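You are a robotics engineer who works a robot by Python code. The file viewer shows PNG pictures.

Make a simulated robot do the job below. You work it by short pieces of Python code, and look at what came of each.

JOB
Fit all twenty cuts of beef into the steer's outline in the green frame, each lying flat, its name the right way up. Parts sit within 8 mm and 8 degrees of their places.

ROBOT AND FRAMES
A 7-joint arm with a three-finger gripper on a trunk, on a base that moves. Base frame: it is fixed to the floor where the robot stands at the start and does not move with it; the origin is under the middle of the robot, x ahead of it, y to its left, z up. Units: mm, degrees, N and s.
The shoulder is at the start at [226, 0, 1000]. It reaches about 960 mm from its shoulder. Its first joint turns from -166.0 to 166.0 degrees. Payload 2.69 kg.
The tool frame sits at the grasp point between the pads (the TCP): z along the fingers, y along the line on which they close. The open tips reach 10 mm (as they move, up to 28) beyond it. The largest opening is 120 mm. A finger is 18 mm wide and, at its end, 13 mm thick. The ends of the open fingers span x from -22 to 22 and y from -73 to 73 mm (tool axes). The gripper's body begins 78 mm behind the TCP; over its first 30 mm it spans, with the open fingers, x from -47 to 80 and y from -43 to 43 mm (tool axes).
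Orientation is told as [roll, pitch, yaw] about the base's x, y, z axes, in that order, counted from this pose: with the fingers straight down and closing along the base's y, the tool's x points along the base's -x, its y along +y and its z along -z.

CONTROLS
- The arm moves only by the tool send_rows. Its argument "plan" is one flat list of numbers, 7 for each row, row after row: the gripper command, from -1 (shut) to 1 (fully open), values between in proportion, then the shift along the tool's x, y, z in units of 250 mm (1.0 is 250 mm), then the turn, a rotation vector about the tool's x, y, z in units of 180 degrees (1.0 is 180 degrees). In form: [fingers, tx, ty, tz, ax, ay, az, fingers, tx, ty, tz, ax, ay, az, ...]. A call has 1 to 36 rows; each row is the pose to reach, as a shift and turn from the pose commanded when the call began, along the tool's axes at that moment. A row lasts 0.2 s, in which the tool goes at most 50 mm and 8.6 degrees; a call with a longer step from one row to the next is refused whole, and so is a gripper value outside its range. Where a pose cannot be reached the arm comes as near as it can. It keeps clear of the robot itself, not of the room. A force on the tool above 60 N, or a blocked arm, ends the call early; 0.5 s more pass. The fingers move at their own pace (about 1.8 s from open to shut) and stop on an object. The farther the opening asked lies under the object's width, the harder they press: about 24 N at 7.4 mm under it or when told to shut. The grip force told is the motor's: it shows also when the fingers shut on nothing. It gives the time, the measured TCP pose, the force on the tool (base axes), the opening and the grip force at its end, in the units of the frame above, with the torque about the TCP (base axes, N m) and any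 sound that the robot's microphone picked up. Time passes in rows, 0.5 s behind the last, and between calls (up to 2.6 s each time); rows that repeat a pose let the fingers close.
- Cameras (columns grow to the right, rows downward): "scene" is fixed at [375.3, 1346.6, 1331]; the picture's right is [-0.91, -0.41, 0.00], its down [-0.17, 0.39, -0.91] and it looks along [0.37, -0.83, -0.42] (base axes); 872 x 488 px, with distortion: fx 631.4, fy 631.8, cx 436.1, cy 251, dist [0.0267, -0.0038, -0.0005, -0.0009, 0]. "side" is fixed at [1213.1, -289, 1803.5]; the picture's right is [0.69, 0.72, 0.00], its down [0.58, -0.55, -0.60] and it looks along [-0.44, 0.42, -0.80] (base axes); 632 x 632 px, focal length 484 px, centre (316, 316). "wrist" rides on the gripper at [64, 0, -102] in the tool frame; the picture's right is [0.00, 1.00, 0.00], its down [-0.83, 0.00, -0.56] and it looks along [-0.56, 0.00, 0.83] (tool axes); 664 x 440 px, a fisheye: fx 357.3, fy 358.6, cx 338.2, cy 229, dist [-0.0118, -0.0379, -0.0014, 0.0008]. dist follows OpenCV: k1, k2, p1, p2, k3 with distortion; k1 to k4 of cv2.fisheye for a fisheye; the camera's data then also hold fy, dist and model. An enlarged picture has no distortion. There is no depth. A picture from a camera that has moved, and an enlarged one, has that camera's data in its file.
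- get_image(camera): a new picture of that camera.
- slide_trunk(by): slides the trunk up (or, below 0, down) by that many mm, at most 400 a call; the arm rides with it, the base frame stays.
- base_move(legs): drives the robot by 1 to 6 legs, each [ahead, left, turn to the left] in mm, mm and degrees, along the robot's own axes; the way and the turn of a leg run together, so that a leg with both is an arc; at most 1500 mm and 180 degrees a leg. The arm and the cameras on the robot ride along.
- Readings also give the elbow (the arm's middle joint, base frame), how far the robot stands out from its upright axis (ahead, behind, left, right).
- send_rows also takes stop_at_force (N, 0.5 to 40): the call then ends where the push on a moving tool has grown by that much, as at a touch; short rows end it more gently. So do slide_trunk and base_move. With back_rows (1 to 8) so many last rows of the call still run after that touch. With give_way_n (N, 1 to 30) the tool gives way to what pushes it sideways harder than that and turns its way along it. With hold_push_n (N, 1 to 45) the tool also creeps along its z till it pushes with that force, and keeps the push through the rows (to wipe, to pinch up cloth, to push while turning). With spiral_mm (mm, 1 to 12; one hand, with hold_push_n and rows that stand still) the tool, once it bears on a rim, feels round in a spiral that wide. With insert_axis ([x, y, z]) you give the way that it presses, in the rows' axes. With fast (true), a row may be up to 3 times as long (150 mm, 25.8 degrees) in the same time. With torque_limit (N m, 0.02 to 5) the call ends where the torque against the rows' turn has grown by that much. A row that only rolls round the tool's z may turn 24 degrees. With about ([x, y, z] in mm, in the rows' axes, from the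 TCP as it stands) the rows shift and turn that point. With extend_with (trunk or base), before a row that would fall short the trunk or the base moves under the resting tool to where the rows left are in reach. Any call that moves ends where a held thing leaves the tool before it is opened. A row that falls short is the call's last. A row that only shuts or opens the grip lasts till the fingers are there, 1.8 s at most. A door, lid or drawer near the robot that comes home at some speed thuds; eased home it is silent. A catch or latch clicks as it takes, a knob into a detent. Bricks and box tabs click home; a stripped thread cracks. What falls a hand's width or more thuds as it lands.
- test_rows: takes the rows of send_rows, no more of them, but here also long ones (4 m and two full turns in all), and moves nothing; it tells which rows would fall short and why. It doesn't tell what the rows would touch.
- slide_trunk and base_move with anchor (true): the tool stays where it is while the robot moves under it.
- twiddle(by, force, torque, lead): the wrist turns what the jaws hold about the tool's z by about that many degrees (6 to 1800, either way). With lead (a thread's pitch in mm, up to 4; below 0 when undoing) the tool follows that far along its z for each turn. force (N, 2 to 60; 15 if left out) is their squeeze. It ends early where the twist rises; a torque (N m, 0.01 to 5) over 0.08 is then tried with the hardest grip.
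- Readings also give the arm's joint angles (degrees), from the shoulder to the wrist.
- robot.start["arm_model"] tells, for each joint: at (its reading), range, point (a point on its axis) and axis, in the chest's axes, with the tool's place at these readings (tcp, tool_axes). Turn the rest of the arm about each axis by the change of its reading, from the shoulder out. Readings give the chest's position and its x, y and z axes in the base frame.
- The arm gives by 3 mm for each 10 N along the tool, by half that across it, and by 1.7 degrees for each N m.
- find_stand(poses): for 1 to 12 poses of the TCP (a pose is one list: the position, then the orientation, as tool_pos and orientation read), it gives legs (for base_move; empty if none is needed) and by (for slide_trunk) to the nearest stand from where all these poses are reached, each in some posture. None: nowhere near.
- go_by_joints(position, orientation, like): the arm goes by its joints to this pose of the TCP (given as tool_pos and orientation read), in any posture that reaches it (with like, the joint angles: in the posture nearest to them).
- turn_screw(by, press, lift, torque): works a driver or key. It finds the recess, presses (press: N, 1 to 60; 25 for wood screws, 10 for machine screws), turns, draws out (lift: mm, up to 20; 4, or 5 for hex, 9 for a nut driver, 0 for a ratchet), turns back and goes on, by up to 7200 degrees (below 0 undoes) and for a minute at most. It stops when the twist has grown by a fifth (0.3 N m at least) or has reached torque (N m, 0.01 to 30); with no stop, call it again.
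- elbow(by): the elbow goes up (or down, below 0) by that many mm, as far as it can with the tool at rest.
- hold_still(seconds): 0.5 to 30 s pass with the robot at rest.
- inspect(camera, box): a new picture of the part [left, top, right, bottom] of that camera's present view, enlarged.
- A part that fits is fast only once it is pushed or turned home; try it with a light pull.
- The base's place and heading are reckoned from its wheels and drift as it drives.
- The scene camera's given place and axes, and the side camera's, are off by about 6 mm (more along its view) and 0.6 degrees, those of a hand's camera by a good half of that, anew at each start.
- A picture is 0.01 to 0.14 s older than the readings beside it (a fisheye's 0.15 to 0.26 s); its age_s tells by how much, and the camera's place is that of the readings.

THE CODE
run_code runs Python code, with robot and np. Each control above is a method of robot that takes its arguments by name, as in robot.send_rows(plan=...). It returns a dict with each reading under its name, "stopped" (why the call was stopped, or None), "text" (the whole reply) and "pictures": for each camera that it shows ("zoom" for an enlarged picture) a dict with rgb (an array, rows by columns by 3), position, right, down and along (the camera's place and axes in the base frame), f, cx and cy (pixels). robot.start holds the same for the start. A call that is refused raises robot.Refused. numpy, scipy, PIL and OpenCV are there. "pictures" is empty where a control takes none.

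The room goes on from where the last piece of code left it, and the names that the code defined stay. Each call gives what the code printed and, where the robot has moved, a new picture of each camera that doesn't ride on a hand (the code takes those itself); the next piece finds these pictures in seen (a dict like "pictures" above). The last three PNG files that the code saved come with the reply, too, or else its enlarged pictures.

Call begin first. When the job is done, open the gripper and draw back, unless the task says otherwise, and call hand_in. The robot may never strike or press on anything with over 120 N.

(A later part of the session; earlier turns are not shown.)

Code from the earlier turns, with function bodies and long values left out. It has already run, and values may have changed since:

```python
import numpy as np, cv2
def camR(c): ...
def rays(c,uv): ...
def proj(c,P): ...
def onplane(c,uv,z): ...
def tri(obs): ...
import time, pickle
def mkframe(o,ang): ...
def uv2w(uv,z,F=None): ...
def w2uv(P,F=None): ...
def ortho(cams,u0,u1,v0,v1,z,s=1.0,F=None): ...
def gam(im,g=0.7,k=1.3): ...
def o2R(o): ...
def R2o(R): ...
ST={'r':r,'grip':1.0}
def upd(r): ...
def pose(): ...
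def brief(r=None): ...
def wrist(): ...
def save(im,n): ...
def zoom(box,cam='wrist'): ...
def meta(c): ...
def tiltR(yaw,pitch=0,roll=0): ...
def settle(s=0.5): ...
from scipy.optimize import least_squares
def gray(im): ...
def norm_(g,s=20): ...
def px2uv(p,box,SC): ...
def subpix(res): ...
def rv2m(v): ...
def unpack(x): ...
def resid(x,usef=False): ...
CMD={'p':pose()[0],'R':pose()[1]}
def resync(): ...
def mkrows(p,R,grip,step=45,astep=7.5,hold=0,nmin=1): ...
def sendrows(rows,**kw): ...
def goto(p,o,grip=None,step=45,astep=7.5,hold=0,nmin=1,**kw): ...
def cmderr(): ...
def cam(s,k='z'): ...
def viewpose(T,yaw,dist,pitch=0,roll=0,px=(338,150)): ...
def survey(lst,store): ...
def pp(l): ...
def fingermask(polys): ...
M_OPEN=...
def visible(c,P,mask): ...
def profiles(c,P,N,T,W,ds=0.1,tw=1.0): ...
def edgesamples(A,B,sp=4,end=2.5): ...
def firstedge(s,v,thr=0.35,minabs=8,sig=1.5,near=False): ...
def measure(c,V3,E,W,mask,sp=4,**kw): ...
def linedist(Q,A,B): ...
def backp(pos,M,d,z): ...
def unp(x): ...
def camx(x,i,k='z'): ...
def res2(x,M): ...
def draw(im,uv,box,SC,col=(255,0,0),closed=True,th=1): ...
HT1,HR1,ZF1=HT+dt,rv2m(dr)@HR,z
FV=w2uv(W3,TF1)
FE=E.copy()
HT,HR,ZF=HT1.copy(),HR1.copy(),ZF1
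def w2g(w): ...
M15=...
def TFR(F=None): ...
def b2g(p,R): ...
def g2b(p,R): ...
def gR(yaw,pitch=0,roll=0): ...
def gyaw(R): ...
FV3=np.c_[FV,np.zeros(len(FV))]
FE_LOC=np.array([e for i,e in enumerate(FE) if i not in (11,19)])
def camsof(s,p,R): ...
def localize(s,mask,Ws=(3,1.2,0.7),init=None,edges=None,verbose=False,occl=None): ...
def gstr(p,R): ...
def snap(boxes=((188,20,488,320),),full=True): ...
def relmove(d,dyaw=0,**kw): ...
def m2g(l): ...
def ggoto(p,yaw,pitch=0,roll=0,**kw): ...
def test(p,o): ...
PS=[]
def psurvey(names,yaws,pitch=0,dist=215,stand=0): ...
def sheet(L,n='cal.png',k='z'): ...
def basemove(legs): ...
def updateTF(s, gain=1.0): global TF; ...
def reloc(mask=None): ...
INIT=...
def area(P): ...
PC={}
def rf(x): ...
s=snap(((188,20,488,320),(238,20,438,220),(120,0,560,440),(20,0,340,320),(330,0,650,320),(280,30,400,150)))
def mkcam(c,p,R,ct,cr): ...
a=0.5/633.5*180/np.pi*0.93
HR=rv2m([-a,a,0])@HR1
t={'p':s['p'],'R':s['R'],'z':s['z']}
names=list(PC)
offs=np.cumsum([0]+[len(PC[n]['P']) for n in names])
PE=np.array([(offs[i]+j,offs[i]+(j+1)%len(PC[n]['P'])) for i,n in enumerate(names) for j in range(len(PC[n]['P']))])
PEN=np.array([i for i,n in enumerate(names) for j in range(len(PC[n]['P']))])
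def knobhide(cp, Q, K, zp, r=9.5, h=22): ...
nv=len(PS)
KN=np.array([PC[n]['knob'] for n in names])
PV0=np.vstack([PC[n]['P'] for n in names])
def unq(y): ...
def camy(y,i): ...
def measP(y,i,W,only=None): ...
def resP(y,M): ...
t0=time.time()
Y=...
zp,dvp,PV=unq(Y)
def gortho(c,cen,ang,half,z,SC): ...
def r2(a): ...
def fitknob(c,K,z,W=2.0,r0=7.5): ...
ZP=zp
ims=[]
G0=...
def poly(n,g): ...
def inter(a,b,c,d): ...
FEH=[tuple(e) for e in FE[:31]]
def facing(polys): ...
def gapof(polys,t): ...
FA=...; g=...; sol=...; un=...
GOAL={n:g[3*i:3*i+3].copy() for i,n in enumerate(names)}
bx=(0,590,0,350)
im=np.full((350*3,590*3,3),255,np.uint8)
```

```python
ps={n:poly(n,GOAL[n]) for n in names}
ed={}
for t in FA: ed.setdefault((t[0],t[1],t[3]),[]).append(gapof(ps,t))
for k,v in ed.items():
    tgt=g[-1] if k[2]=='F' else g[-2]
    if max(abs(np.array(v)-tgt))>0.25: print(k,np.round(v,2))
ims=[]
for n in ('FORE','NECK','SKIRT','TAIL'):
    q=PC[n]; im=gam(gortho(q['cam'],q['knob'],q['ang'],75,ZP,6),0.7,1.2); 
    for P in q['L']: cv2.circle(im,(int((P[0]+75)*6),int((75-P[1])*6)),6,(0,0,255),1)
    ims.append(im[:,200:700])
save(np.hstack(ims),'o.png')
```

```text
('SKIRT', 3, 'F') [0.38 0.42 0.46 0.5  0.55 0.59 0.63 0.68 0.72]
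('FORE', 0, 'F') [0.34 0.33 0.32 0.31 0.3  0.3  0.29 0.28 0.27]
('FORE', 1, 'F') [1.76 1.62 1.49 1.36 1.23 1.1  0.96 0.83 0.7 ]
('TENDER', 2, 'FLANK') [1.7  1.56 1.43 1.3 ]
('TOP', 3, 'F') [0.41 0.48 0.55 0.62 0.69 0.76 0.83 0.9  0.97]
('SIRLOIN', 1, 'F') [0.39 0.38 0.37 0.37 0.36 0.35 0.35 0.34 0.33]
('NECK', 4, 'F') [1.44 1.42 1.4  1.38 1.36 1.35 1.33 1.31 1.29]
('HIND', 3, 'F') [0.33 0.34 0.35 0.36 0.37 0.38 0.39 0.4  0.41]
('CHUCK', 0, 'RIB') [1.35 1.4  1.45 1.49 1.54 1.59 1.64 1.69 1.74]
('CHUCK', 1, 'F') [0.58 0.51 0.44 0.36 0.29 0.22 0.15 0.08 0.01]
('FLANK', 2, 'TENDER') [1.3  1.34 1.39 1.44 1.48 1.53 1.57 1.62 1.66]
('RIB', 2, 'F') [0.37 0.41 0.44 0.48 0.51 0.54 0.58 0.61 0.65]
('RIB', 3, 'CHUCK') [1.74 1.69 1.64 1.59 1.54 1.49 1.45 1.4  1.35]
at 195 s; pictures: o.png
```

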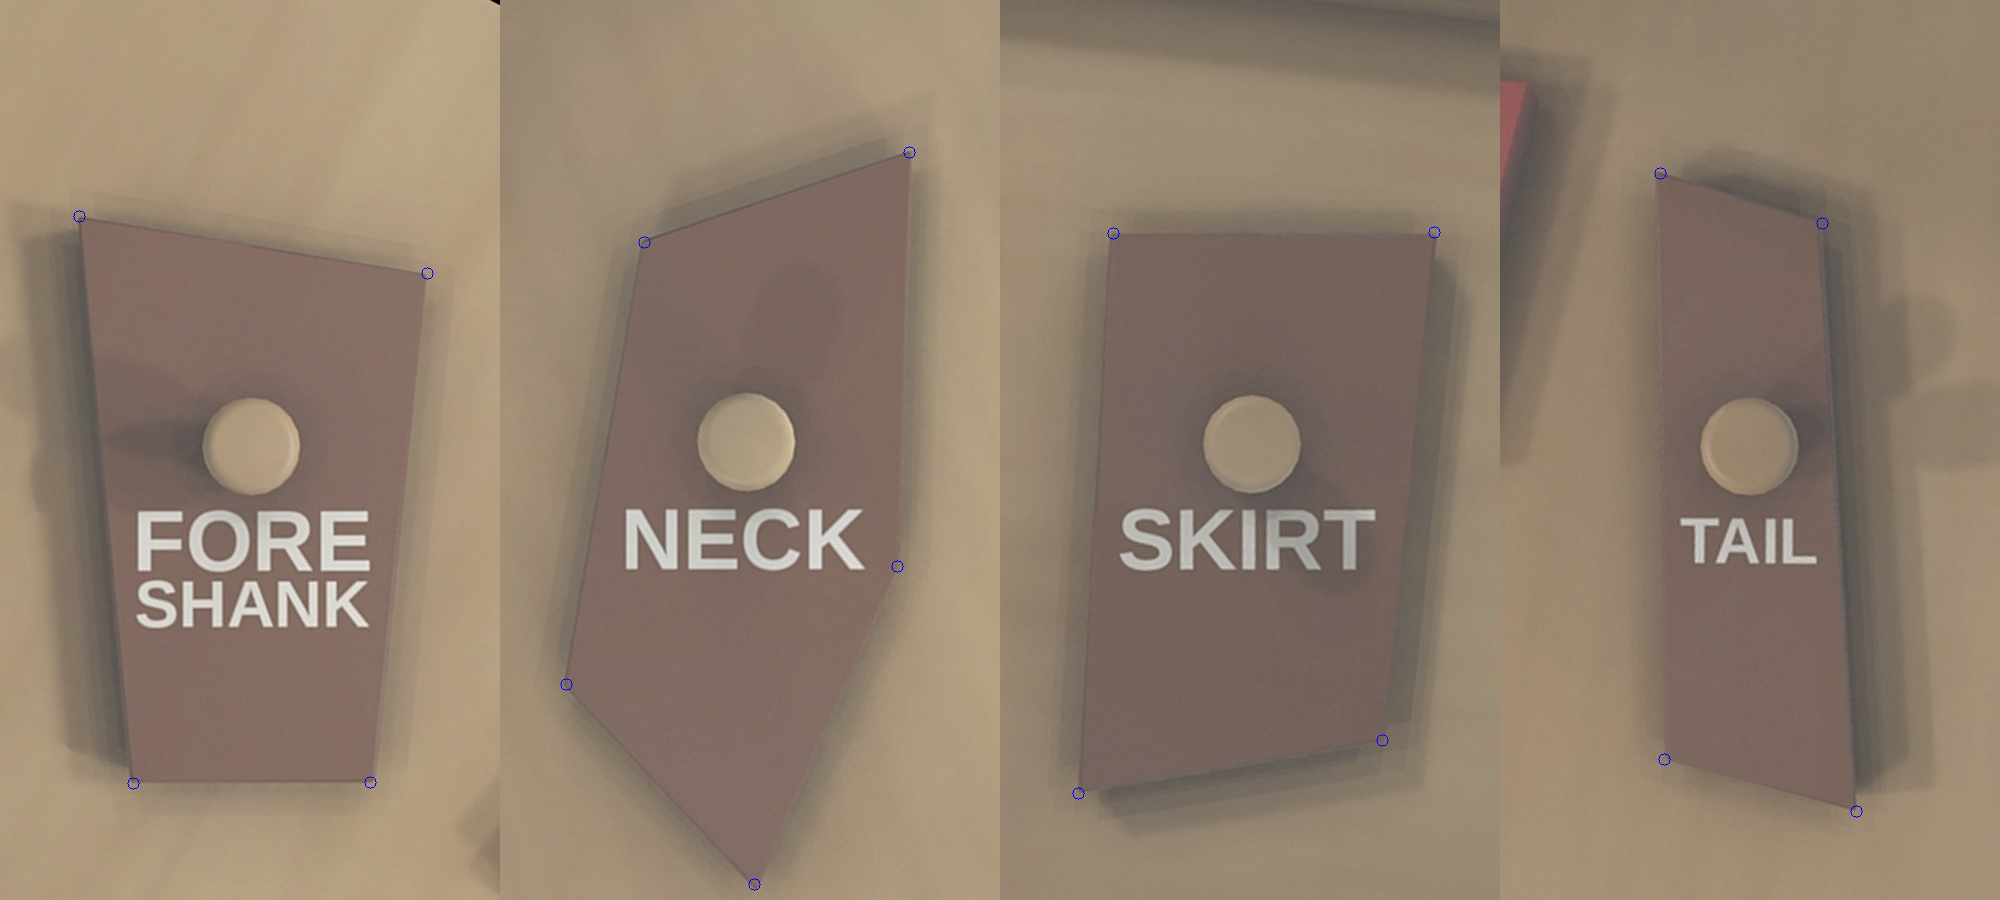

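```python
def fixcmd():
    # pull my record of the commanded orientation toward the reading
    s=snap((),True); CMD['R']=s['R']
ggoto([190,150,60],0,hold=3); s=snap(full=False); localize(s,M_OPEN); print(gstr(s['gp'],s['gR']),cmderr())
CMD['R']=g2b(s['gp'],s['gR'])[1]
ggoto([190,150,60],0,hold=3)
def fix(mask=M_OPEN):
    s=snap(((150,0,526,300),),False); localize(s,mask,Ws=(2.5,0.8)); return s
s=fix(); prev=s['gp']; print(gstr(s['gp'],s['gR']),s['info'])
def step(label,f):
    global prev
    f(); s=fix(); print(label,gstr(s['gp'],s['gR']),(s['gp']-prev).round(2),'read',ST['r']['tool_pos'],'cmd',CMD['p'].round(2),'true',g2b(s['gp'],s['gR'])[0].round(2)); prev=s['gp']
for i in range(14): step('x+.2',lambda:goto(CMD['p']+[0.2,0,0],CMD['R'],hold=1))
for i in range(6): step('x-.2',lambda:goto(CMD['p']+[-0.2,0,0],CMD['R'],hold=1))
def trunk(by,**kw):
    r=upd(robot.slide_trunk(by=by,**kw)); 
    if r['stopped']: print('STOPPED',r['stopped']); resync()
    else: CMD['p']=CMD['p']+[0,0,by]
    return r
for b in (-5,-5,-5,15): step(f'trunk{b}',lambda:trunk(b))
step('hold',lambda:settle(1))
```

```text
[188.54 151.11 60.58] r0.29 p0.23 y0.10 (array([0.8, 2.3, 1.2]), array([0.24, 0.27, 0.13]))
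[188.58 150.89 60.62] r-0.07 p-0.41 y0.13 {'n': 215, 'inl': 0.98, 'med': 0.037, 'sd': array([0.025, 0.033, 0.065, 0.022, 0.02 , 0.01 ]), 'x': array([ 0.91,  0.39, -0.52,  0.04,  0.04,  0.13])}
x+.2 [188.57 150.93 60.73] r-0.05 p-0.39 y0.11 [-0.    0.04  0.11] read [737.5, 438.7, 874.5] cmd [737.81 436.1  874.36] true [738.17 437.71 875.09]
x+.2 [188.54 150.94 59.64] r-0.04 p-0.40 y0.12 [-0.03  0.01 -1.09] read [737.4, 438.7, 874.5] cmd [738.01 436.1  874.36] true [738.17 437.75 874.  ]
x+.2 [188.55 150.95 59.64] r-0.05 p-0.40 y0.11 [0.01 0.01 0.  ] read [736.1, 439.4, 874.3] cmd [738.21 436.1  874.36] true [738.18 437.74 874.01]
x+.2 [187.50 150.77 59.64] r-0.06 p-0.42 y0.12 [-1.05 -0.19  0.  ] read [737.2, 438.1, 875.0] cmd [738.41 436.1  874.36] true [737.75 438.71 874.01]
x+.2 [188.47 150.95 59.67] r-0.05 p-0.40 y0.10 [0.97 0.18 0.03] read [737.2, 438.1, 875.0] cmd [738.61 436.1  874.36] true [738.16 437.81 874.04]
x+.2 [188.45 150.94 59.66] r-0.05 p-0.40 y0.11 [-0.02 -0.01 -0.01] read [737.2, 438.1, 874.9] cmd [738.81 436.1  874.36] true [738.14 437.83 874.03]
x+.2 [188.30 151.57 59.68] r-0.04 p-0.42 y0.12 [-0.15  0.63  0.02] read [738.8, 439.4, 875.1] cmd [739.01 436.1  874.36] true [738.72 438.13 874.05]
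x+.2 [188.27 151.98 59.65] r-0.05 p-0.40 y0.11 [-0.02  0.41 -0.03] read [738.7, 439.3, 875.2] cmd [739.21 436.1  874.36] true [739.11 438.26 874.01]
x+.2 [188.28 151.94 59.65] r-0.03 p-0.39 y0.12 [ 0.01 -0.04  0.  ] read [738.6, 439.3, 875.1] cmd [739.41 436.1  874.36] true [739.08 438.24 874.02]
x+.2 [188.28 151.94 59.65] r-0.03 p-0.39 y0.12 [-0. -0.  0.] read [738.6, 439.3, 875.1] cmd [739.61 436.1  874.36] true [739.07 438.24 874.02]
x+.2 [188.26 151.94 59.65] r-0.05 p-0.40 y0.11 [-0.01  0.   -0.  ] read [738.7, 439.3, 875.2] cmd [739.81 436.1  874.36] true [739.07 438.26 874.02]
x+.2 [188.27 151.94 59.65] r-0.04 p-0.40 y0.11 [ 0.01  0.   -0.01] read [738.6, 439.3, 875.2] cmd [740.01 436.1  874.36] true [739.07 438.25 874.01]
x+.2 [188.28 151.95 59.65] r-0.03 p-0.40 y0.11 [ 0.01  0.01 -0.  ] read [738.6, 439.3, 875.1] cmd [740.21 436.1  874.36] true [739.08 438.24 874.01]
x+.2 [188.27 151.94 59.66] r-0.04 p-0.40 y0.11 [-0.01 -0.    0.01] read [738.7, 439.3, 875.1] cmd [740.41 436.1  874.36] true [739.08 438.24 874.02]
x-.2 [188.27 151.94 59.65] r-0.04 p-0.40 y0.11 [-0.01  0.   -0.01] read [738.7, 439.3, 875.1] cmd [740.21 436.1  874.36] true [739.08 438.25 874.02]
x-.2 [188.26 151.93 59.66] r-0.04 p-0.40 y0.11 [-0.   -0.01  0.  ] read [738.6, 439.3, 875.1] cmd [740.01 436.1  874.36] true [739.06 438.25 874.02]
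x-.2 [188.27 151.94 59.66] r-0.04 p-0.40 y0.11 [0.01 0.02 0.  ] read [738.6, 439.3, 875.1] cmd [739.81 436.1  874.36] true [739.08 438.25 874.02]
x-.2 [188.27 151.94 59.66] r-0.04 p-0.40 y0.12 [-0.   -0.01  0.  ] read [738.6, 439.3, 875.1] cmd [739.61 436.1  874.36] true [739.07 438.25 874.02]
x-.2 [188.26 151.93 59.66] r-0.05 p-0.40 y0.11 [-0.01 -0.01  0.  ] read [738.6, 439.3, 875.1] cmd [739.41 436.1  874.36] true [739.06 438.26 874.03]
x-.2 [188.27 151.94 59.65] r-0.04 p-0.40 y0.11 [ 0.01  0.01 -0.01] read [738.6, 439.3, 875.1] cmd [739.21 436.1  874.36] true [739.08 438.25 874.02]
trunk-5 [187.78 151.76 53.64] r-0.04 p-0.33 y0.13 [-0.49 -0.19 -6.01] read [739.2, 438.9, 867.7] cmd [739.21 436.1  869.36] true [738.78 438.68 868.  ]
trunk-5 [187.89 151.88 48.86] r-0.03 p-0.36 y0.13 [ 0.11  0.13 -4.78] read [738.1, 439.0, 864.0] cmd [739.21 436.1  864.36] true [738.93 438.6  863.22]
trunk-5 [187.74 152.07 45.01] r-0.27 p-0.21 y0.09 [-0.15  0.19 -3.85] read [738.3, 437.9, 858.1] cmd [739.21 436.1  859.36] true [739.07 438.79 859.37]
trunk15 [187.83 151.80 59.30] r-0.09 p-0.39 y0.10 [ 0.09 -0.27 14.3 ] read [738.3, 438.9, 873.1] cmd [739.21 436.1  874.36] true [738.84 438.64 873.67]
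hold [187.64 151.63 59.23] r-0.07 p-0.42 y0.11 [-0.19 -0.17 -0.08] read [738.2, 438.9, 873.3] cmd [739.21 436.1  874.36] true [738.62 438.79 873.59]
at 211 s; pictures: scene, side, 453_zoom.png, 455_zoom.png, 457_zoom.png
```

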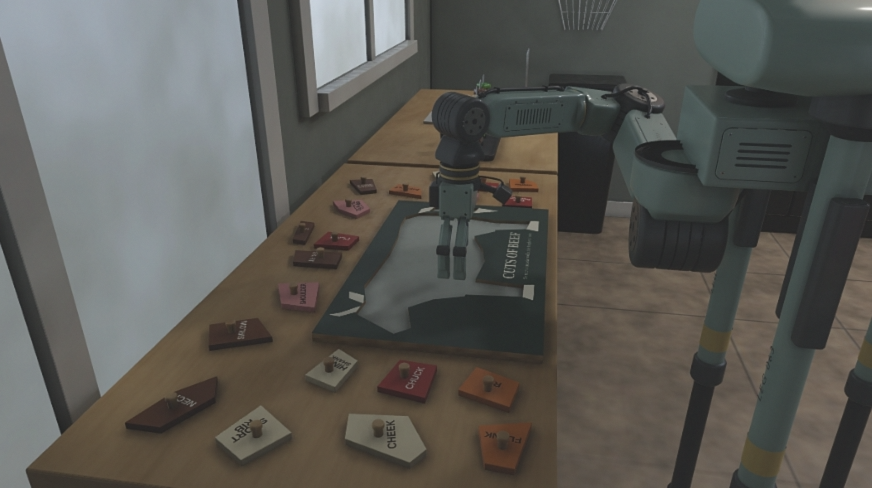

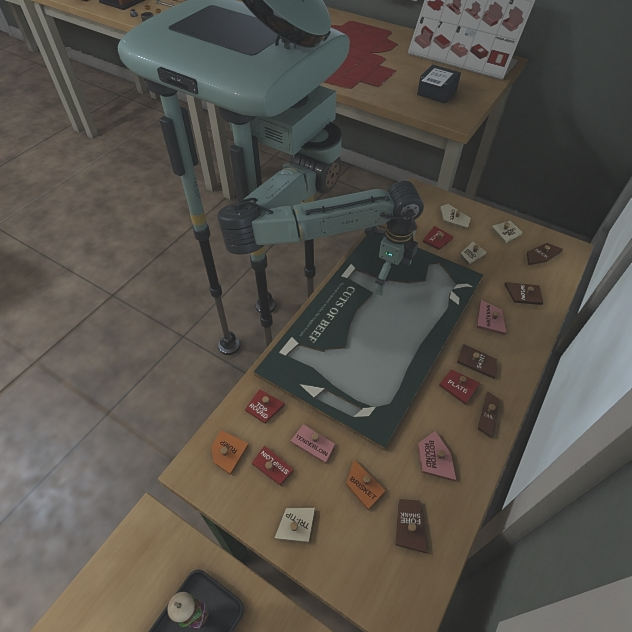

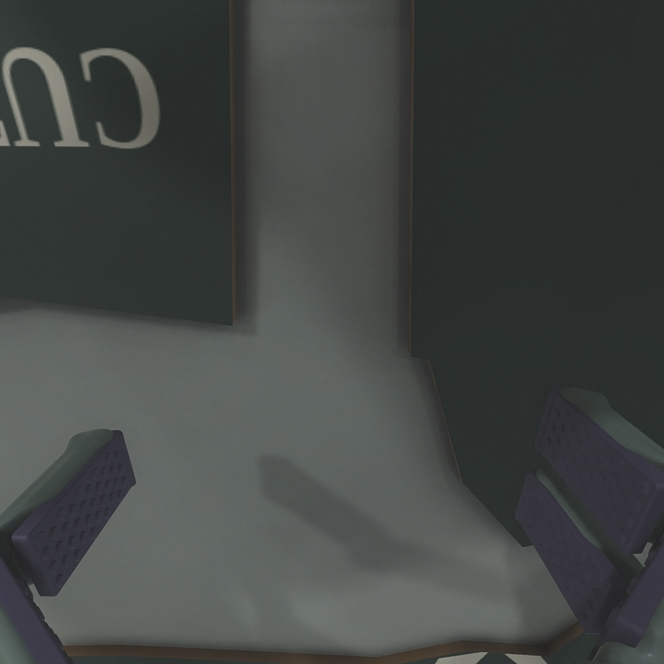

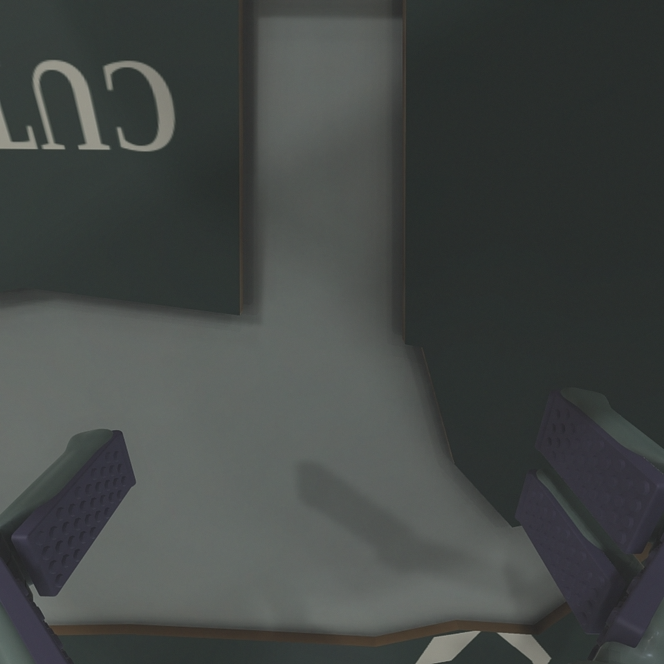

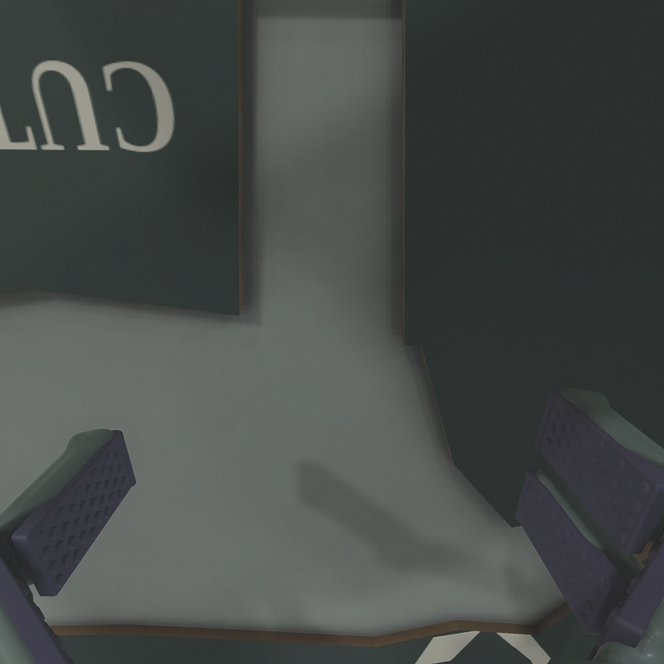

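```python
CMD['p']=CMD['p']+np.array([-0.3,2.2,0]); CMD['R']=g2b(s['gp'],gR(0.05,-0.1,0))[1]
WOPEN=32
q=PC['HIND']
ggoto([150,180,100],20,grip=w2g(WOPEN))
ggoto([*q['knob'],100],q['ang']); ggoto([*q['knob'],60],q['ang'],hold=3); print(brief(),cmderr())
BOXP=(198,10,478,290)
s=snap((BOXP,)); save(gam(s['z']['rgb']),'z1.png'); save(gam(s['w']['rgb']),'w.png')
```

```text
t=215.3 pos=[810.3, 731.3, 873.5] o=[0.1, -0.1, 78.1] F=[-0.4, 0.4, 0.2] w=32.1 gf=0.0 q=[37.1, 100.7, -81.8, 106.5, 102.7, -94.6, 6.0] elb=[740.8, 379.7, 1072.5] stop=None (array([-0.6, -0.7, -0.9]), array([ 0.12,  0.08, -0.19]))
at 215 s; pictures: scene, side, z1.png, w.png
```

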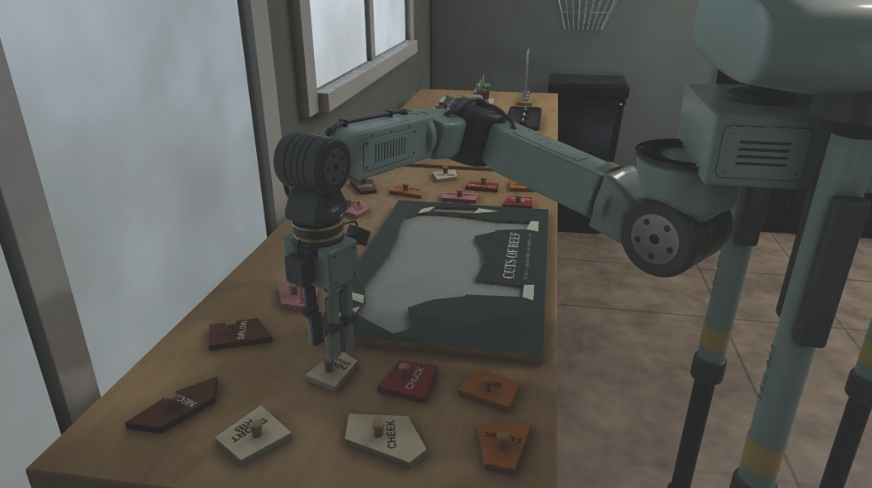

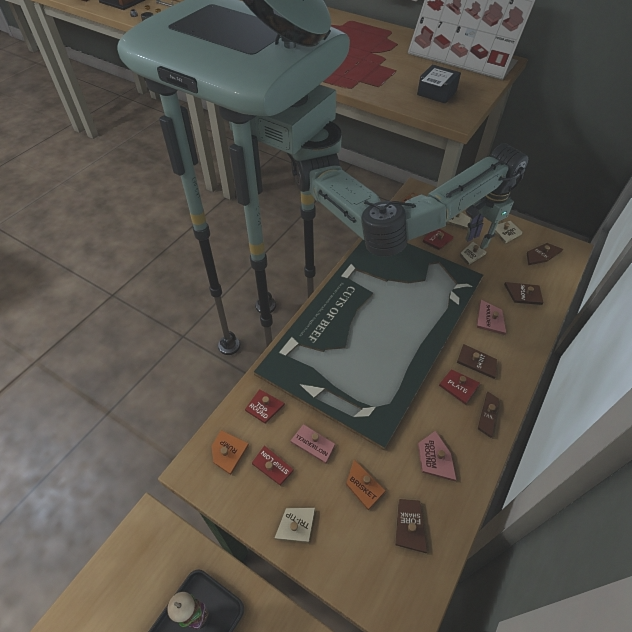

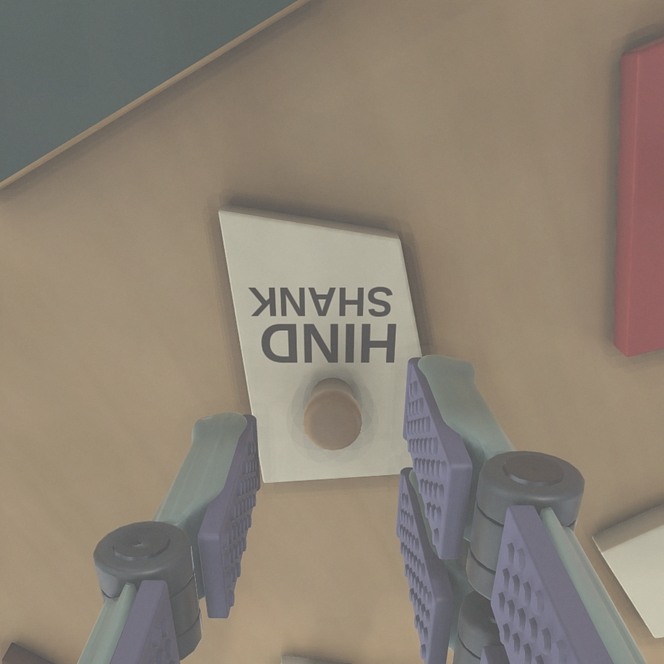

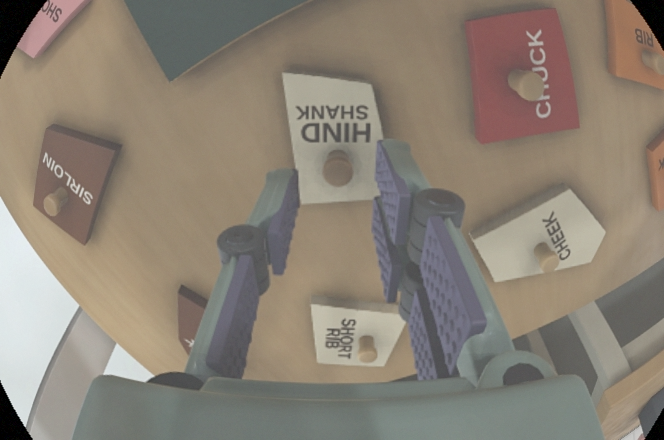

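```python
M32=fingermask([[(260,195),(263,167),(302,166),(302,210),(288,277),(272,280),(270,293),(260,300),(247,382),(180,382),(216,265),(213,233),(245,221)],[(373,137),(415,138),(432,185),(468,193),(468,228),(515,347),(553,352),(553,382),(415,382),(396,315),(384,304),(370,230),(370,195)],[(0,370),(664,370),(664,440),(0,440)]])
CH=0.4; TB=9.0; RS=5; RH=75
def buildref(n):
    q=PC[n]; im=gray(gortho(q['cam'],q['knob'],q['ang'],RH,ZP+CH,RS)); m=np.zeros(im.shape,np.uint8); L=q['L']
    cv2.fillPoly(m,[np.c_[(L[:,0]+RH)*RS,(RH-L[:,1])*RS].astype(np.int32)],255); m=cv2.erode(m,np.ones((7*RS,7*RS),np.uint8)); m[:int((RH+10)*RS)]=0
    pts=cv2.goodFeaturesToTrack(cv2.GaussianBlur(im,(0,0),2),50,0.15,3*RS,mask=m,blockSize=9).reshape(-1,2).astype(int)
    q['ref']=im; q['pts']=pts
for n in names: buildref(n)
print({n:len(PC[n]['pts']) for n in names})
def camin(c,t,Rm):
    # the camera c (given in some frame) expressed in the frame of a body with pose (t,Rm) in that frame
    d=dict(c); d['position']=Rm.T@(c['position']-t); M=camR(c)@Rm; d['right'],d['down'],d['along']=M; return d
def keysof(s): return [k for k in s if k[0]=='z' and isinstance(s[k],dict)]
def obs_piece(c,n,W,mask,text=True,bottom=True,occl=None):
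    q=PC[n]; L=q['L']; m=len(L); Ee=np.array([(i,(i+1)%m) for i in range(m)]); cp=c['position']
    side=linedist(np.tile(cp,(m,1)),L[Ee[:,0]],L[Ee[:,1]])
    zs=np.where(side>0,-TB,0.); out=[]
    for i in range(m):
        if side[i]>0 and not bottom: continue
        V3=np.c_[L,np.full(m,zs[i])]
        es,d,o=measure(c,V3,Ee[i:i+1],W,mask,sp=2.5,minabs=8,thr=0.75,near=True)
        if not len(es): continue
        Q=backp(cp,camR(c),d,zs[i]); k=~knobhide(cp,Q,np.zeros((1,2)),0,r=9+W)
        if occl is not None: k&=~occl(Q)
        for dd in d[k]: out.append((i,zs[i],*dd))
    eo=np.array(out).reshape(-1,5); po=[]
    if text:
        g=gray(gortho(c,(0,0),0,RH,CH,RS)); h=int(2.6*RS); Wp=int(W*RS)+2; pts=q['pts']
        XY=np.c_[(pts[:,0]+0.5)/RS-RH,RH-(pts[:,1]+0.5)/RS,np.full(len(pts),CH)]
        ok=~knobhide(cp,XY,np.zeros((1,2)),0,r=11)
        for dx,dy in((3,3),(3,-3),(-3,3),(-3,-3)): ok&=visible(c,XY+[dx,dy,0],mask)
        for (x,y),X_ in zip(pts[ok],XY[ok]):
            l,mv=subpix(cv2.matchTemplate(g[y-h-Wp:y+h+Wp+1,x-h-Wp:x+h+Wp+1],q['ref'][y-h:y+h+1,x-h:x+h+1],cv2.TM_CCOEFF_NORMED))
            if mv>0.88:
                Q=X_+np.array([l[0]-Wp,-(l[1]-Wp),0])/RS; d=camR(c)@(Q-cp); po.append((*X_[:2],*(d/np.linalg.norm(d))))
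    return eo,np.array(po).reshape(-1,5)
def fitpiece(s,n,t0,R0_,mask,Ws=(3,1.2,0.7),stilt=0.15,sz=0.7,text=True,bottom=True,keys=None,occl=None):
    # pose of piece n in the tool frame; priors on tilt and height about (t0,R0_)
    L=PC[n]['L']; m=len(L); x=np.zeros(6); cs=[mkcam(s[k],np.zeros(3),np.eye(3),HT,HR) for k in (keys or keysof(s))]
    for W in Ws:
        O=[obs_piece(camin(c,t0+R0_@x[:3],R0_@rv2m(x[3:])),n,W,mask,text,bottom,occl) for c in cs]
        eo=np.vstack([o[0] for o in O]); po=np.vstack([o[1] for o in O]); ei=eo[:,0].astype(int); sc=max(1,W/1.0)
        def f(x):
            t=t0+R0_@x[:3]; Rm=R0_@rv2m(x[3:]); cp=Rm.T@(HT-t); M=HR@Rm
            r1=linedist(backp(cp,M,eo[:,2:],eo[:,1]),L[ei],L[(ei+1)%m])/(0.2*sc) if len(eo) else []
            r2_=((backp(cp,M,po[:,2:],CH)[:,:2]-po[:,:2])/(0.06*sc)).ravel() if len(po) else []
            return np.r_[r1,r2_,x[:2]/10,x[2]/sz,x[3:5]/stilt,x[5]/10]
        sol=least_squares(f,x,loss='cauchy'); x=sol.x
    r_=sol.fun; ne=len(eo)
    info=dict(ne=ne,np=len(po),edge={int(i):round(float(np.median(r_[:ne][ei==i])*0.2),2) for i in set(ei)},pt=round(float(np.median(abs(r_[ne:ne+2*len(po)])))*0.06,3) if len(po) else None,x=x.round(2))
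    return t0+R0_@x[:3],R0_@rv2m(x[3:]),info
def g2tool(gp,gRm,pos,ang): return gRm.T@(np.array(pos,float)-gp),gRm.T@rv2m([0,0,ang])
def tool2g(gp,gRm,t,Rm):
    R=gRm@Rm; return gp+gRm@t,np.degrees(np.arctan2(R[1,0],R[0,0])),np.degrees([R[0,2],R[1,2]])
def overlay(s,n,t,Rm,k='z'):
    c=camin(mkcam(s[k],np.zeros(3),np.eye(3),HT,HR),t,Rm); im=gam(s[k]['rgb']); L=PC[n]['L']
    for z,col in((0,(0,0,255)),(-TB,(0,255,255))):
        cv2.polylines(im,[(proj(c,np.c_[L,np.full(len(L),z)])*16).round().astype(np.int32)],True,col,1,cv2.LINE_AA,4)
    return im
gp,gRm=b2g(s['p'],s['R'])
t,Rm,info=fitpiece(s,'HIND',*g2tool(gp,gRm,[*q['knob'],ZP],q['ang']),M32); print(t.round(2),info,tool2g(gp,gRm,t,Rm))
t2,Rm2,info=fitpiece(s,'HIND',t,Rm,M32,Ws=(0.7,),stilt=3,sz=5); print(t2.round(2),info,tool2g(gp,gRm,t2,Rm2))
save(overlay(s,'HIND',t,Rm),'z1.png')
```

```text
{'SHOULDER': 29, 'SKIRT': 20, 'PLATE': 20, 'TAIL': 9, 'BOTTOM': 38, 'FORE': 36, 'BRISKET': 33, 'TRITIP': 21, 'STRIP': 27, 'TENDER': 33, 'TOP': 23, 'RUMP': 20, 'SIRLOIN': 22, 'NECK': 21, 'SHORTRIB': 33, 'HIND': 36, 'CHUCK': 18, 'CHEEK': 29, 'FLANK': 21, 'RIB': 15}
[-2.13  0.75 64.23] {'ne': 60, 'np': 34, 'edge': {0: -0.04, 1: -0.04, 2: 0.02, 3: 0.01}, 'pt': 0.008, 'x': array([-1.05,  1.05, -0.41, -0.26,  0.02, -0.05])} (array([-80.89419909, 292.03086384,  -5.83735596]), np.float64(64.26956855436939), array([-0.22259757,  0.12970573]))
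[-2.12  0.76 64.23] {'ne': 60, 'np': 34, 'edge': {0: -0.04, 1: -0.03, 2: 0.02, 3: 0.01}, 'pt': 0.008, 'x': array([-0.01, -0.01,  0.  , -0.05,  0.1 ,  0.02])} (array([-80.89192177, 292.02137596,  -5.83384736]), np.float64(64.29045071751969), array([-0.22679243,  0.23957118]))
at 215 s; pictures: z1.png
```

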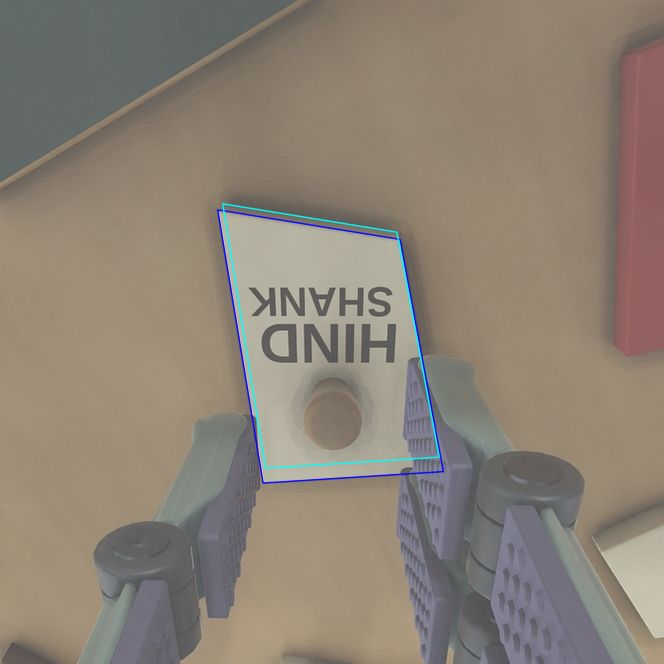

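```python
def toolmove(d,**kw): return goto(CMD['p']+CMD['R']@np.array(d,float),CMD['R'],**kw)
def lookpiece(n,t,Rm,mask,**kw):
    s=snap((BOXP,),False); t,Rm,info=fitpiece(s,n,t,Rm,mask,**kw); return s,t,Rm,info
n='HIND'; ZG=32.5
d=t-[0,0,ZG]; toolmove(d,step=12,hold=3)
s,t,Rm,info=lookpiece(n,t-d,Rm,M32,sz=2,stilt=0.5); print(t.round(2),info,brief()); save(overlay(s,n,t,Rm),'z1.png')
z=zoom([290,300,370,400],'scene'); save(gam(z['rgb']),'z2.png')
```

```text
[ 2.16 -1.14 32.74] {'ne': 54, 'np': 31, 'edge': {0: -0.06, 1: -0.02, 2: 0.02, 3: 0.0}, 'pt': 0.008, 'x': array([ 1.14, -2.16, -0.25,  0.02,  0.1 ,  0.04])} t=217.2 pos=[809.2, 735.7, 842.0] o=[0.1, -0.1, 78.1] F=[0.1, 0.5, -0.8] w=32.1 gf=0.0 q=[36.5, 98.1, -84.4, 107.4, 99.5, -92.7, 6.8] elb=[739.8, 377.7, 1054.0] stop=None
at 217 s; pictures: scene, side, z1.png, z2.png
```

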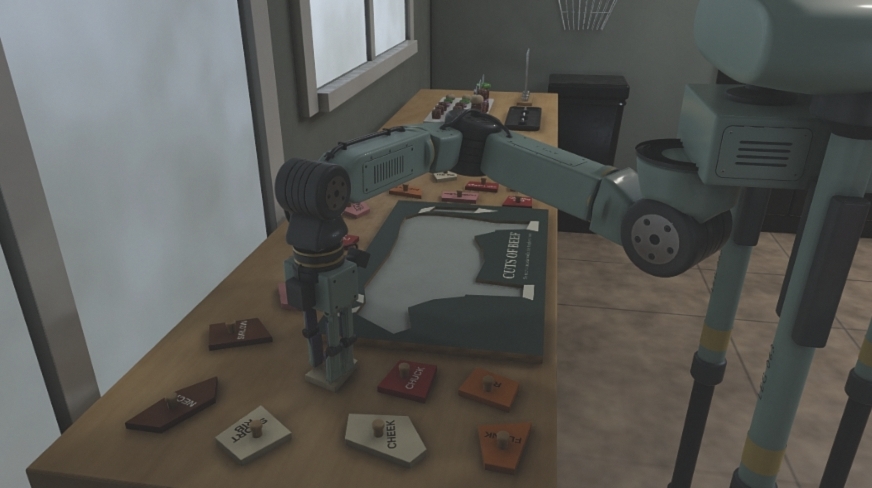

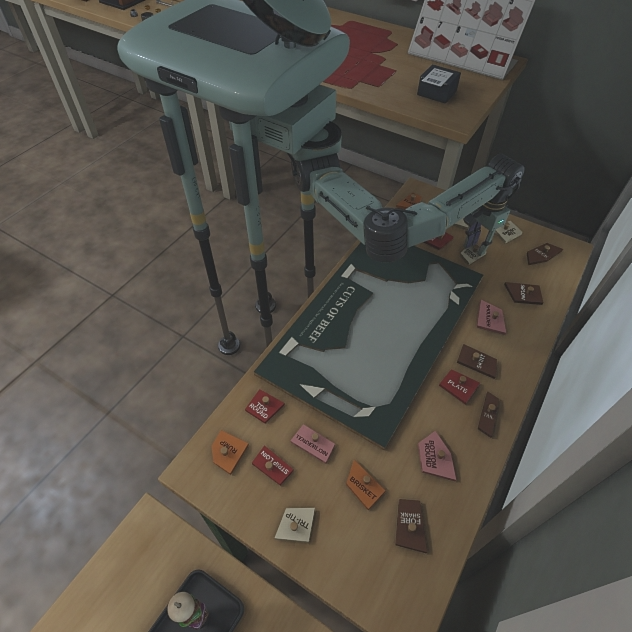

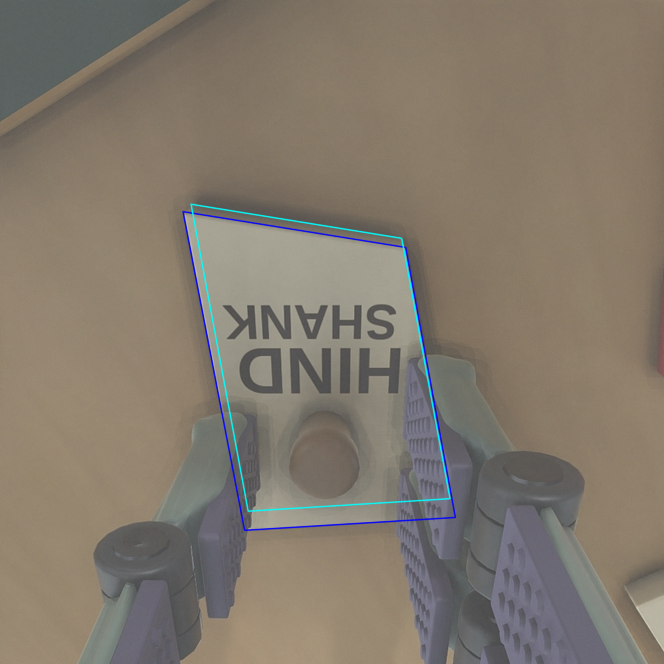

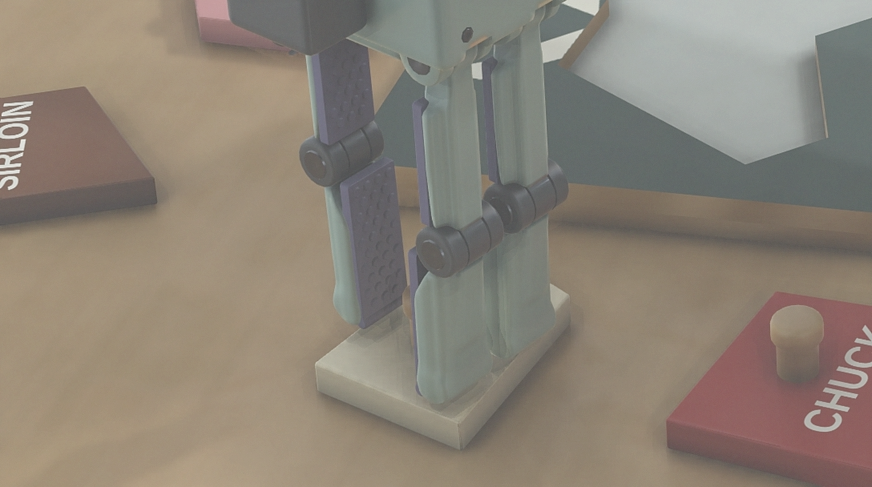

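```python
for it in range(5):
    if abs(t[0])<0.7 and abs(t[1])<0.9: break
    d=np.r_[t[:2]*0.8,0]; toolmove(d,hold=3)
    s,t,Rm,info=lookpiece(n,t-d,Rm,M32,sz=2,stilt=0.5); print(d.round(2),t.round(2),ST['r']['tool_pos'],CMD['p'].round(1))
t_open,R_open=t,Rm
def grip(w,hold=2):
    ST['grip']=w2g(w); return sendrows([[ST['grip'],0,0,0,0,0,0]]*(1+hold))
grip(10); print(brief())
s,t,Rm,info=lookpiece(n,t,Rm,M15,sz=2,stilt=2); print(t.round(2),info); save(overlay(s,n,t,Rm),'z1.png')
toolmove([0,0,-25],step=10,hold=2); print(brief())
s,t,Rm,info=lookpiece(n,t,Rm,M15,sz=2,stilt=2); print(t.round(2),info,tool2g(*b2g(s['p'],s['R']),t,Rm)); save(overlay(s,n,t,Rm),'z2.png')
save(gam(wrist()['rgb']),'w.png')
```

```text
[ 1.73 -0.91  0.  ] [ 1.09  0.89 32.87] [811.9, 733.9, 841.5] [811.1 732.4 842.6]
[0.87 0.71 0.  ] [-0.31  0.66 32.96] [810.4, 733.5, 841.8] [810.2 731.7 842.6]
t=220.2 pos=[810.4, 733.5, 841.6] o=[0.1, 0.0, 78.2] F=[0.8, -0.2, -0.3] w=13.6 gf=7.7 q=[36.9, 98.8, -84.8, 107.5, 100.0, -92.2, 6.4] elb=[742.4, 379.9, 1057.4] stop=None
[-0.51  0.63 29.73] {'ne': 41, 'np': 18, 'edge': {0: 0.13, 1: -0.09, 2: 0.4, 3: -0.1}, 'pt': 0.046, 'x': array([ 0.03,  0.19,  3.22, 10.23, -0.55, -0.34])}
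t=221.9 pos=[810.6, 733.0, 867.3] o=[0.1, -0.1, 78.1] F=[-0.5, -0.2, 0.5] w=13.6 gf=7.0 q=[36.7, 100.2, -82.2, 106.5, 102.1, -94.4, 6.3] elb=[740.5, 381.7, 1066.9] stop=None
[-0.26  0.74 30.1 ] {'ne': 26, 'np': 18, 'edge': {0: 0.04, 1: 0.07, 2: 0.06, 3: -0.33}, 'pt': 0.021, 'x': array([-0.11, -0.31, -0.32, -4.25,  1.62,  0.01])} (array([-80.87092026, 291.33489317,  23.03105903]), np.float64(64.10112806262029), array([ 5.68494829, -1.35328533]))
at 222 s; pictures: scene, side, z1.png, z2.png, w.png
```

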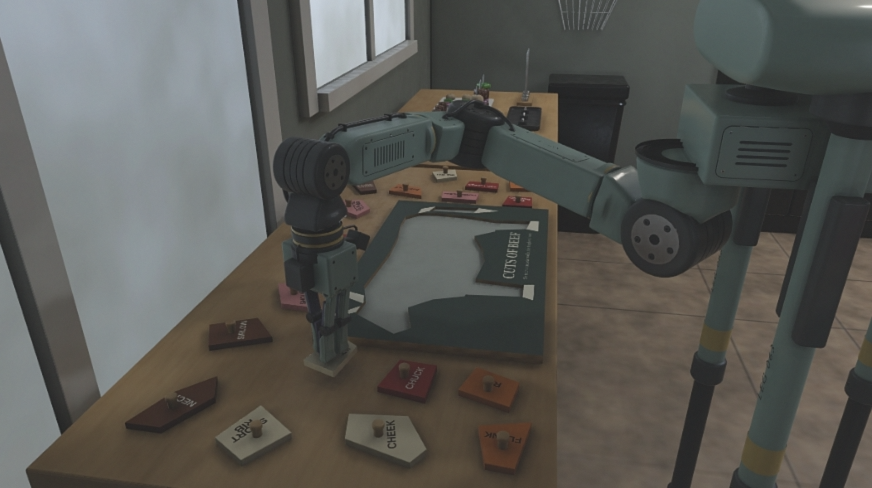

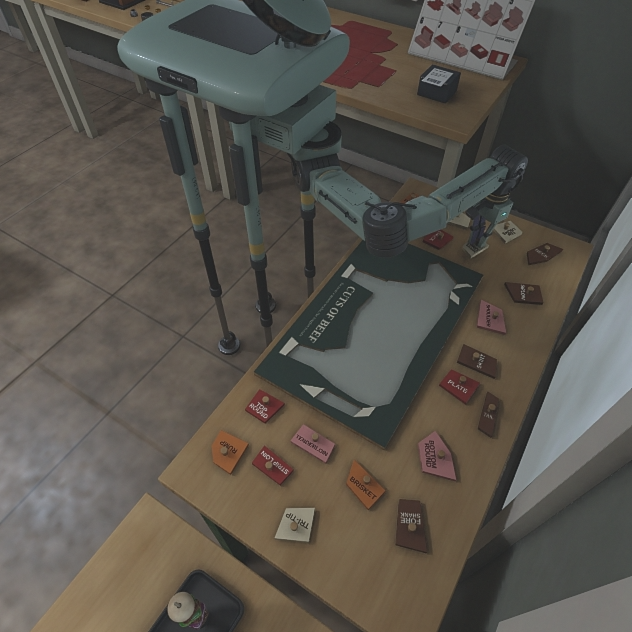

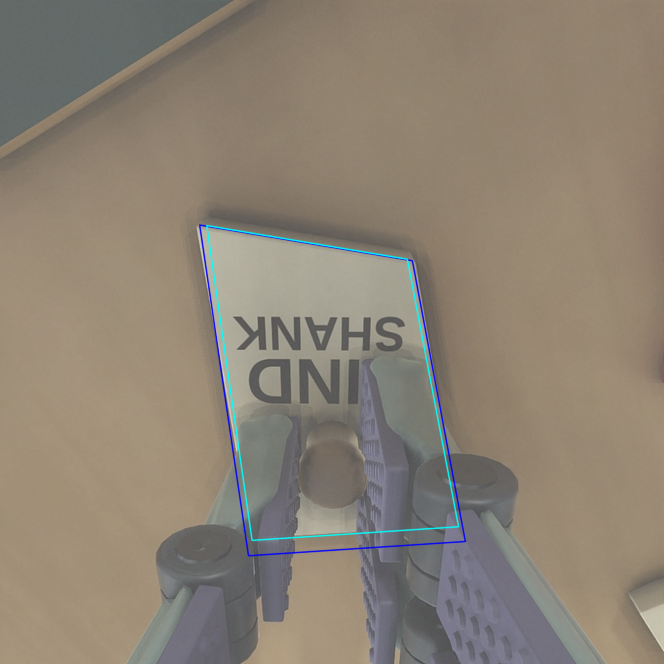

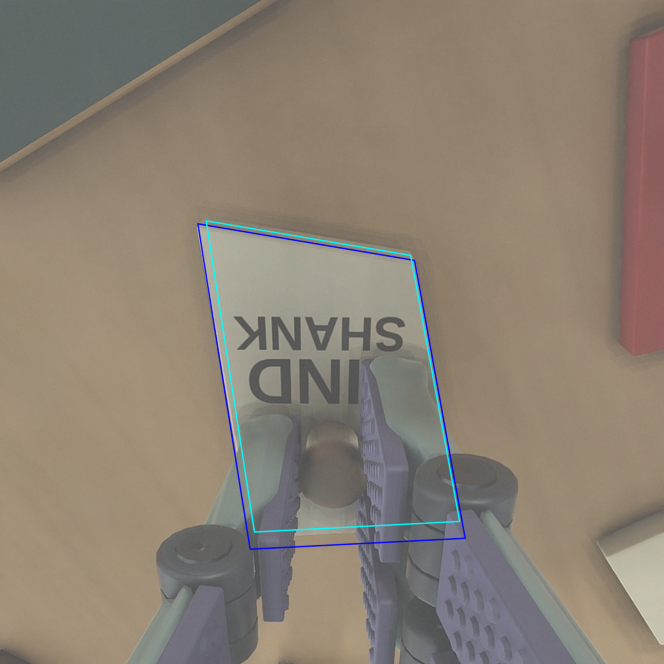

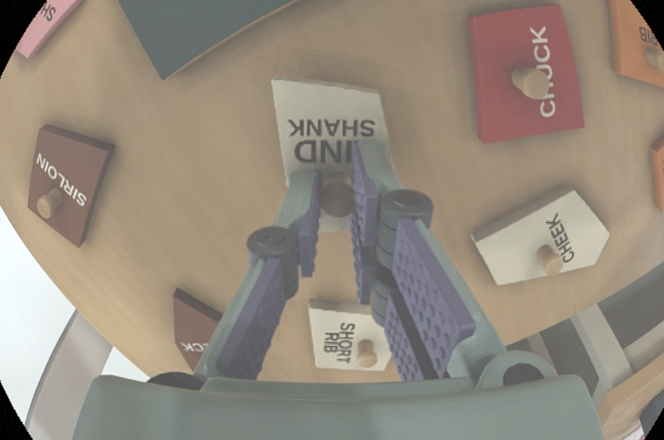

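```python
for kw in (dict(stilt=0.2,sz=0.3,bottom=False),dict(stilt=2,sz=2,bottom=False,Ws=(1.5,0.7,0.7)),dict(stilt=2,sz=2,bottom=True,Ws=(0.7,0.7))):
    t,Rm,info=fitpiece(s,n,t_open,R_open,M15,**kw); print(t.round(2),info)
z=zoom([260,60,420,220]); s2=dict(s); s2['z']=z
save(np.hstack([gam(z['rgb']),overlay(s2,n,t,Rm)]),'z1.png')
z=zoom([290,310,370,400],'scene'); save(gam(z['rgb']),'z2.png')
```

```text
[-0.34  0.64 32.83] {'ne': 25, 'np': 18, 'edge': {0: -0.04, 1: 0.01, 2: 0.04}, 'pt': 0.005, 'x': array([ 0.03,  0.04,  0.13,  0.1 ,  0.01, -0.51])}
[-0.34  0.64 32.8 ] {'ne': 25, 'np': 18, 'edge': {0: -0.04, 1: -0.03, 2: 0.04}, 'pt': 0.006, 'x': array([ 0.02,  0.04,  0.15,  0.15,  0.06, -0.49])}
[-0.29  0.66 32.69] {'ne': 41, 'np': 18, 'edge': {0: -0.05, 1: -0.01, 2: 0.01, 3: 0.05}, 'pt': 0.009, 'x': array([ 0.  , -0.01,  0.26,  0.04,  0.29, -0.45])}
at 222 s; pictures: z1.png, z2.png
```

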